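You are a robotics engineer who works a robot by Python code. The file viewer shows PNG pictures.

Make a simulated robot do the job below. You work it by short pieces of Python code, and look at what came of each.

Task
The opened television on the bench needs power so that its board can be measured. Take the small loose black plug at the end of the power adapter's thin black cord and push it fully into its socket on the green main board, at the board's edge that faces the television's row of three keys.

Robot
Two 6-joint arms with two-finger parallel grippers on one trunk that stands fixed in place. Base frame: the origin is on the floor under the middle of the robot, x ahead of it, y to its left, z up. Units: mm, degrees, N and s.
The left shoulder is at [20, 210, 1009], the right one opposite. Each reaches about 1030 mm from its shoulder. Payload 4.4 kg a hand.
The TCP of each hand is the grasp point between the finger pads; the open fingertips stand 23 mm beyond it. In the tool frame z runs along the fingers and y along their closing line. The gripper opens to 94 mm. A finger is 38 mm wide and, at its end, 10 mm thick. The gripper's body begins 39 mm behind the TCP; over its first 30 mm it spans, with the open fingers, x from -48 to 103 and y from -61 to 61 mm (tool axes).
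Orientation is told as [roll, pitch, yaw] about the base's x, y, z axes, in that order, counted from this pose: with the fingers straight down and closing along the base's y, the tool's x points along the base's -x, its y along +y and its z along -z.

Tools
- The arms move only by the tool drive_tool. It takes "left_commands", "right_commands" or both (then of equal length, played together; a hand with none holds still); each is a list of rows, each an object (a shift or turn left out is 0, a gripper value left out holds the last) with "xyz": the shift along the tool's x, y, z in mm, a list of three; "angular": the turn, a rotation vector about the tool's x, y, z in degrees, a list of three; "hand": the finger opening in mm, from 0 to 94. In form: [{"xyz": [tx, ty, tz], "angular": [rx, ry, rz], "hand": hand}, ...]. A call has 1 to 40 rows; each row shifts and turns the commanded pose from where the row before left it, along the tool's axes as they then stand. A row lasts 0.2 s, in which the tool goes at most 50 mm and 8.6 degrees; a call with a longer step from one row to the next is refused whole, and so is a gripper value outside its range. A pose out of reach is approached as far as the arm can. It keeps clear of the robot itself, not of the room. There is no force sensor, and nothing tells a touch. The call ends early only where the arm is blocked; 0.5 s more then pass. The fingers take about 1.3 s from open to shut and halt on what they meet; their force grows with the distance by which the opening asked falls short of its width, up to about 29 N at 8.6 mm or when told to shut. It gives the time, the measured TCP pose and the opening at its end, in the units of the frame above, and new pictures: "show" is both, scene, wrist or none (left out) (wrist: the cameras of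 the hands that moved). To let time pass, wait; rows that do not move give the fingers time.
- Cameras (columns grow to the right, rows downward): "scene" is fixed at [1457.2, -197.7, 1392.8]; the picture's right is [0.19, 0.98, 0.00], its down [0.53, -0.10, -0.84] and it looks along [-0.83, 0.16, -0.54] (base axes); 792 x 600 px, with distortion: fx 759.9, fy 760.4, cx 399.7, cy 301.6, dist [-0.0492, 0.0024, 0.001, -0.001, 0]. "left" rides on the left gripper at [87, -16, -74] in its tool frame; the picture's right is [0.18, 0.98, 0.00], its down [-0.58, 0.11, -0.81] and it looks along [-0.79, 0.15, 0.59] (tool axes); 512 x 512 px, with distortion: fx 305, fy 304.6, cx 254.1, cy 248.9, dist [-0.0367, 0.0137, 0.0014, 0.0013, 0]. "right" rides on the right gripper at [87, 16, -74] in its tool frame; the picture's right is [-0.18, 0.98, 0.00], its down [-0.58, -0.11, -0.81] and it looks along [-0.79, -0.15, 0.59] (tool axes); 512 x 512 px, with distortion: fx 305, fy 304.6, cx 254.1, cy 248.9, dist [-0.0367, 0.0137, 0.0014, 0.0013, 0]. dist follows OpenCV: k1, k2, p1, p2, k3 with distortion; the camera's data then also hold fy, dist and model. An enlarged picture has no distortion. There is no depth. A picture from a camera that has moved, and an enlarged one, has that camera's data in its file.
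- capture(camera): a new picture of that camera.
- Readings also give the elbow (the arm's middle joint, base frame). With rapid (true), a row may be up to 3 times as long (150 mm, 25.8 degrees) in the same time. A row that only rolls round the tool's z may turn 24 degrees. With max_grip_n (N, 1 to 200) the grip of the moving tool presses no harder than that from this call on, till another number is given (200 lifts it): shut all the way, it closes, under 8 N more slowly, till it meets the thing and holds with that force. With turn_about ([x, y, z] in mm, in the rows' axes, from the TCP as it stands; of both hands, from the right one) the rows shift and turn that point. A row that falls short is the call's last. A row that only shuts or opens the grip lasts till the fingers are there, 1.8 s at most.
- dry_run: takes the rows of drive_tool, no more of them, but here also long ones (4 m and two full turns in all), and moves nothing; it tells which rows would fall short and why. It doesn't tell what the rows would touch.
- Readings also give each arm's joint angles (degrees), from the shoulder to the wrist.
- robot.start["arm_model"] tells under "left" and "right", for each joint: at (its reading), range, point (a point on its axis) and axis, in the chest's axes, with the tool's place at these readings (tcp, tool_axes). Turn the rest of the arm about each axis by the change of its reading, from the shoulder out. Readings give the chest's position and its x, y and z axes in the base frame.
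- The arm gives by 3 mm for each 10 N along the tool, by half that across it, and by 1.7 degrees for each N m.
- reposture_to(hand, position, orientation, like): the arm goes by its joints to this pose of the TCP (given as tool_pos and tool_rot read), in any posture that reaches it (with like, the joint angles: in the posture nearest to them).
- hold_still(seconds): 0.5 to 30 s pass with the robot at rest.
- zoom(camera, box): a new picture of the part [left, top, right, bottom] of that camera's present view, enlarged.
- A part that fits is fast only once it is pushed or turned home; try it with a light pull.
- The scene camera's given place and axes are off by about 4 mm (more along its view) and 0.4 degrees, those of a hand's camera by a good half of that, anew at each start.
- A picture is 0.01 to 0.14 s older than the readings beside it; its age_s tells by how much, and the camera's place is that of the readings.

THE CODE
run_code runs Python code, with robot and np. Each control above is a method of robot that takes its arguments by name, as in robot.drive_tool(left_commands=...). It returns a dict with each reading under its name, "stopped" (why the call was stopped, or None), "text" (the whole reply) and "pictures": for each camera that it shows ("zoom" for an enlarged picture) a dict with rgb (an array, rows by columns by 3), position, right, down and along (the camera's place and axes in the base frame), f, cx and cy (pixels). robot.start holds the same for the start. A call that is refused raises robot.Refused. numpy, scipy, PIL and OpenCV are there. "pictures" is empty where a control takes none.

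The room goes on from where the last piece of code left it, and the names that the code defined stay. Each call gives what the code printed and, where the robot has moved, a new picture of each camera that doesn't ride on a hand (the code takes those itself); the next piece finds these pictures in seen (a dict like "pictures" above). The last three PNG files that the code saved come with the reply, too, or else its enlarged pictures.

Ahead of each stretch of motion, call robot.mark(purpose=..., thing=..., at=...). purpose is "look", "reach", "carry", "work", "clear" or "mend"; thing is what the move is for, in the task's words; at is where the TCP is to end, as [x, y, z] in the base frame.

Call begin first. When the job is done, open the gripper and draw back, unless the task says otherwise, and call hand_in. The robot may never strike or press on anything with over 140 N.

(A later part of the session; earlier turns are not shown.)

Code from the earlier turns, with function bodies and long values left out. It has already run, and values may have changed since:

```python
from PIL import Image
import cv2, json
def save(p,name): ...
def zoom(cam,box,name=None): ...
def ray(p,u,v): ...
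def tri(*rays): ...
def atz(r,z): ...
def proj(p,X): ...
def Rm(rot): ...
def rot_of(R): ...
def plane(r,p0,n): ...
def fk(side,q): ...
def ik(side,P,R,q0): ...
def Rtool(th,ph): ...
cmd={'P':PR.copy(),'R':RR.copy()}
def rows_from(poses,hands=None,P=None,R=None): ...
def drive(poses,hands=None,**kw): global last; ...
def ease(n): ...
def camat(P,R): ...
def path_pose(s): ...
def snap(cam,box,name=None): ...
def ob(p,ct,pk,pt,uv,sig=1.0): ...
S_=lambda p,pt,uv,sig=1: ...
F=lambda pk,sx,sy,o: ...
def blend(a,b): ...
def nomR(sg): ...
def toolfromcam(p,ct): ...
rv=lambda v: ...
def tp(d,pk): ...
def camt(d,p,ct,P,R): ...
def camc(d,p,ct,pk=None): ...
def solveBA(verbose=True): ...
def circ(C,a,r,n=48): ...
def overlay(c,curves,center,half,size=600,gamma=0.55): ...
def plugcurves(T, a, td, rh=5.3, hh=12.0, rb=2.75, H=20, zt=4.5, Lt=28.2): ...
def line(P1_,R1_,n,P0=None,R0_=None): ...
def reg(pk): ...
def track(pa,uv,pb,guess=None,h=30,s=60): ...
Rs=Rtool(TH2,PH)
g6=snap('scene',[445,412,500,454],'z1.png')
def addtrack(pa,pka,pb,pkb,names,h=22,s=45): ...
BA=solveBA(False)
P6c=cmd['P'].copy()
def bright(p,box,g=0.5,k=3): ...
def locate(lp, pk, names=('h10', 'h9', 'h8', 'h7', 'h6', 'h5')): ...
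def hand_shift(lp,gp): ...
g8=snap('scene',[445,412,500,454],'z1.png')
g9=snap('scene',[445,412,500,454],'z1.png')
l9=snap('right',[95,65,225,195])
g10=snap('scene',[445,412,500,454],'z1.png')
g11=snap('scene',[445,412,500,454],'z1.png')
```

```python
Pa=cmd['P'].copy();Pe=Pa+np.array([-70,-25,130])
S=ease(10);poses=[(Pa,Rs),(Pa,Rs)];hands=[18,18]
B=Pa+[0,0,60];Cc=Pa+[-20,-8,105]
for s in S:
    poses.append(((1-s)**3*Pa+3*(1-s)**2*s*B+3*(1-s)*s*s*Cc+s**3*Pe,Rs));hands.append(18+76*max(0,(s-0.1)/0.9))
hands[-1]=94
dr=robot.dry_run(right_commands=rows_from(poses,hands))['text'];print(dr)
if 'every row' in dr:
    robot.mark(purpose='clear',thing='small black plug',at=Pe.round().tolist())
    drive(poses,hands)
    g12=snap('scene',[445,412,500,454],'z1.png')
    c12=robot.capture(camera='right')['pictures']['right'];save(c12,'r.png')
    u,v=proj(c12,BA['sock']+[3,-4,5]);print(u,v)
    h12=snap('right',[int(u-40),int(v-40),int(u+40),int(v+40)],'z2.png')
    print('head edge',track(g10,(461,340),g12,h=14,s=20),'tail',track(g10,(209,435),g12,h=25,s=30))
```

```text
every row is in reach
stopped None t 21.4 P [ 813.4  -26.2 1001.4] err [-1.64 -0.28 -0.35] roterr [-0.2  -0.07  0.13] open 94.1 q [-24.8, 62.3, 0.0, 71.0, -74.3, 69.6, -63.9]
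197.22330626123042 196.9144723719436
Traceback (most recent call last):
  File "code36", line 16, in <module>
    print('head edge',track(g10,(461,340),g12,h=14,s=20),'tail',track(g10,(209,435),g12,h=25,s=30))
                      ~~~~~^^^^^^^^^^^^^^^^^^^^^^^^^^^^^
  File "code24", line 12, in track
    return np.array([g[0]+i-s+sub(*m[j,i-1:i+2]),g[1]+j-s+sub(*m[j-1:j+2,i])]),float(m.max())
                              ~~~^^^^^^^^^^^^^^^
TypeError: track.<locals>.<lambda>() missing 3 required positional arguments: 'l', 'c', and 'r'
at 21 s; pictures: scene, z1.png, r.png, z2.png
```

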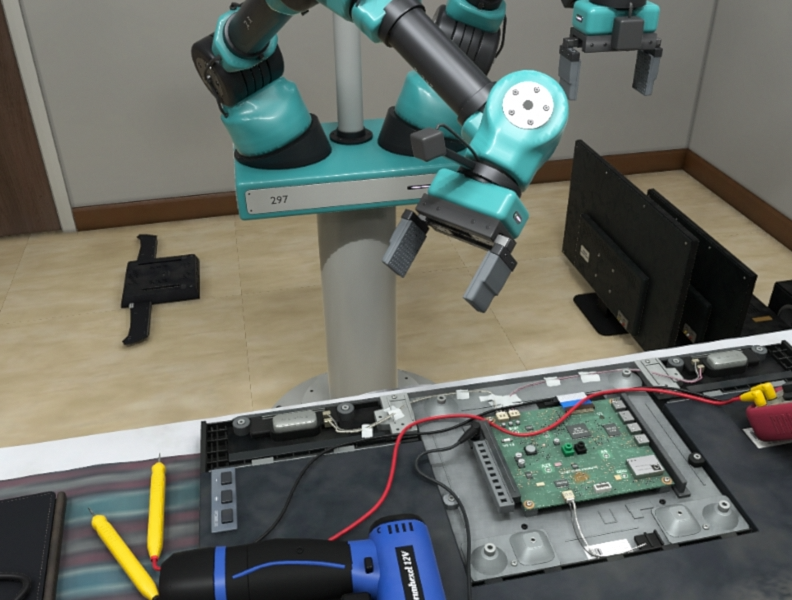

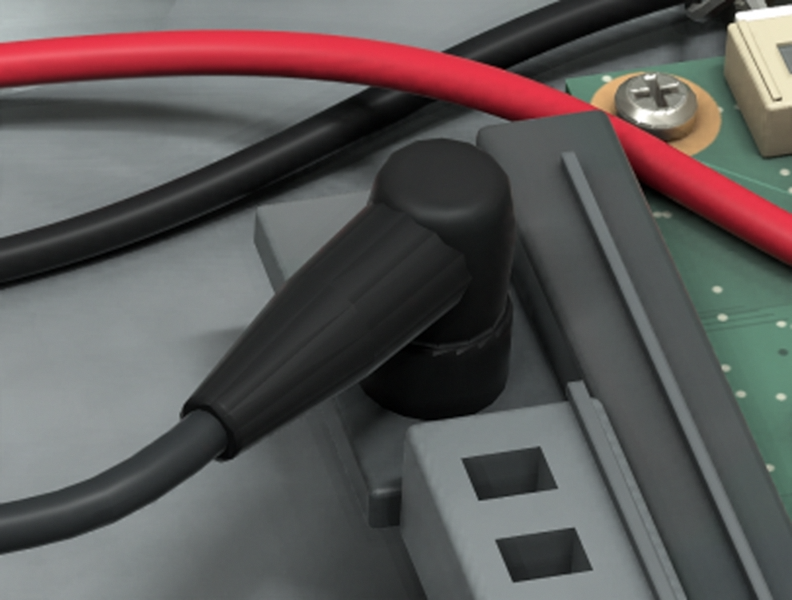

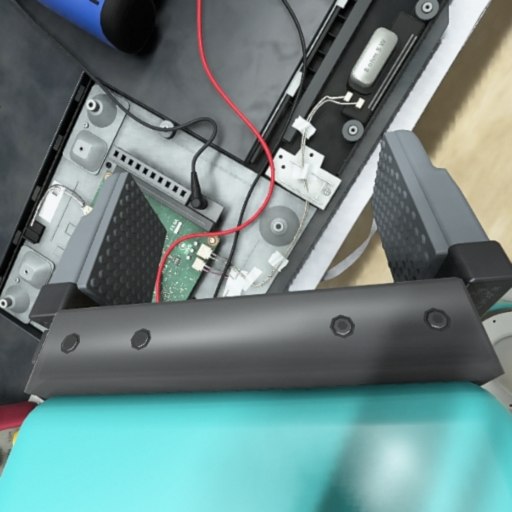

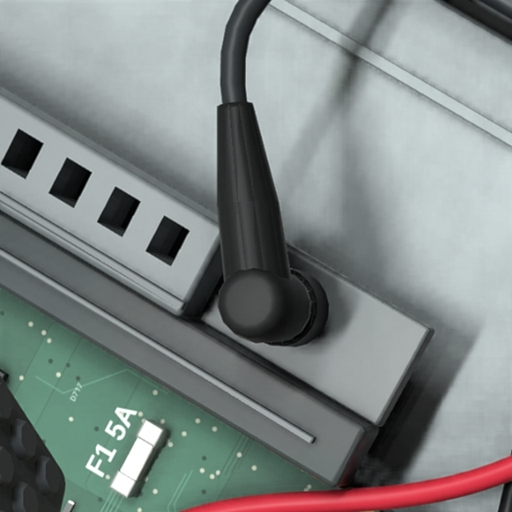

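```python
print('tail',track(g10,(209,435),g12,h=25,s=12))
now=robot.capture(camera='scene')['pictures']['scene']['rgb'];st=robot.start['pictures']['scene']['rgb']
df=np.abs(cv2.GaussianBlur(now,(3,3),0).astype(int)-cv2.GaussianBlur(st,(3,3),0).astype(int)).max(2)
Image.fromarray(np.clip(df*4,0,255).astype(np.uint8)).save('z1.png')
Image.fromarray(np.hstack([bright(g,(330,190,540,430)) for g in (g10,g12)])).save('z2.png')
```

```text
tail (array([208.7335473 , 434.69064543]), 0.9836364388465881)
at 21 s; pictures: z1.png, z2.png
```

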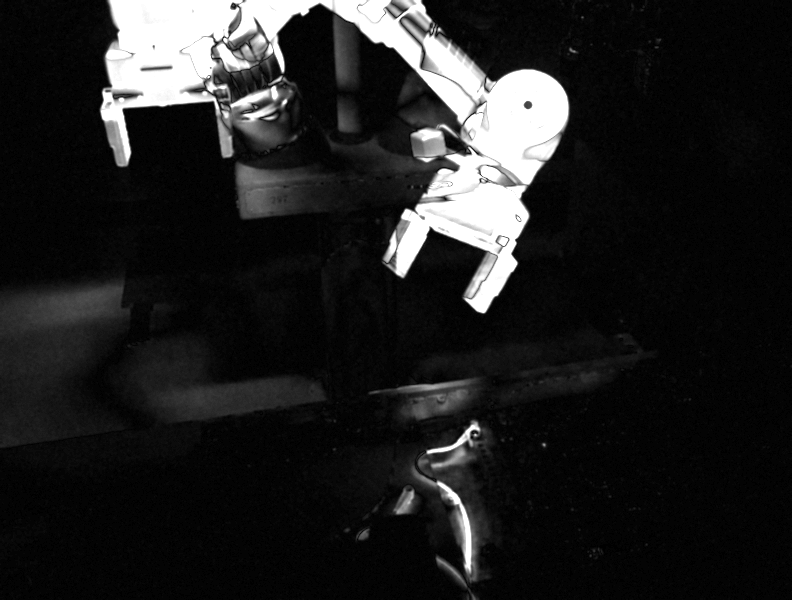

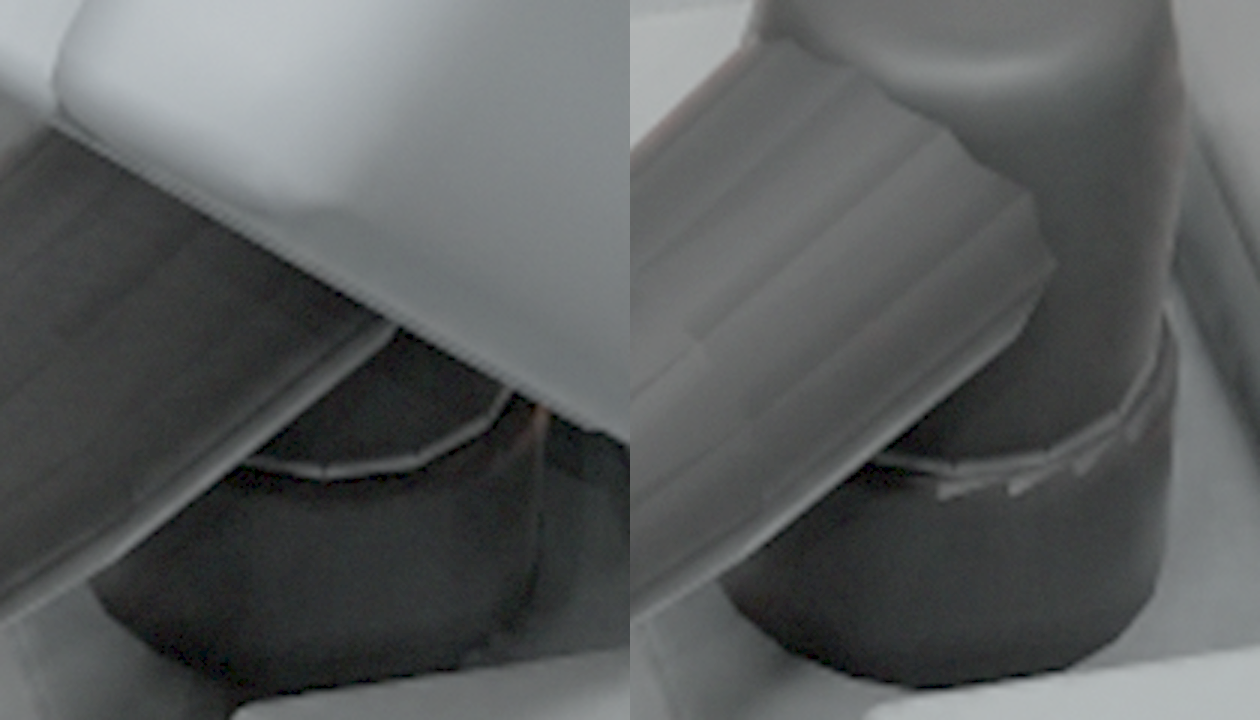

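Request:
hand_in()

```text
Handed in.
```

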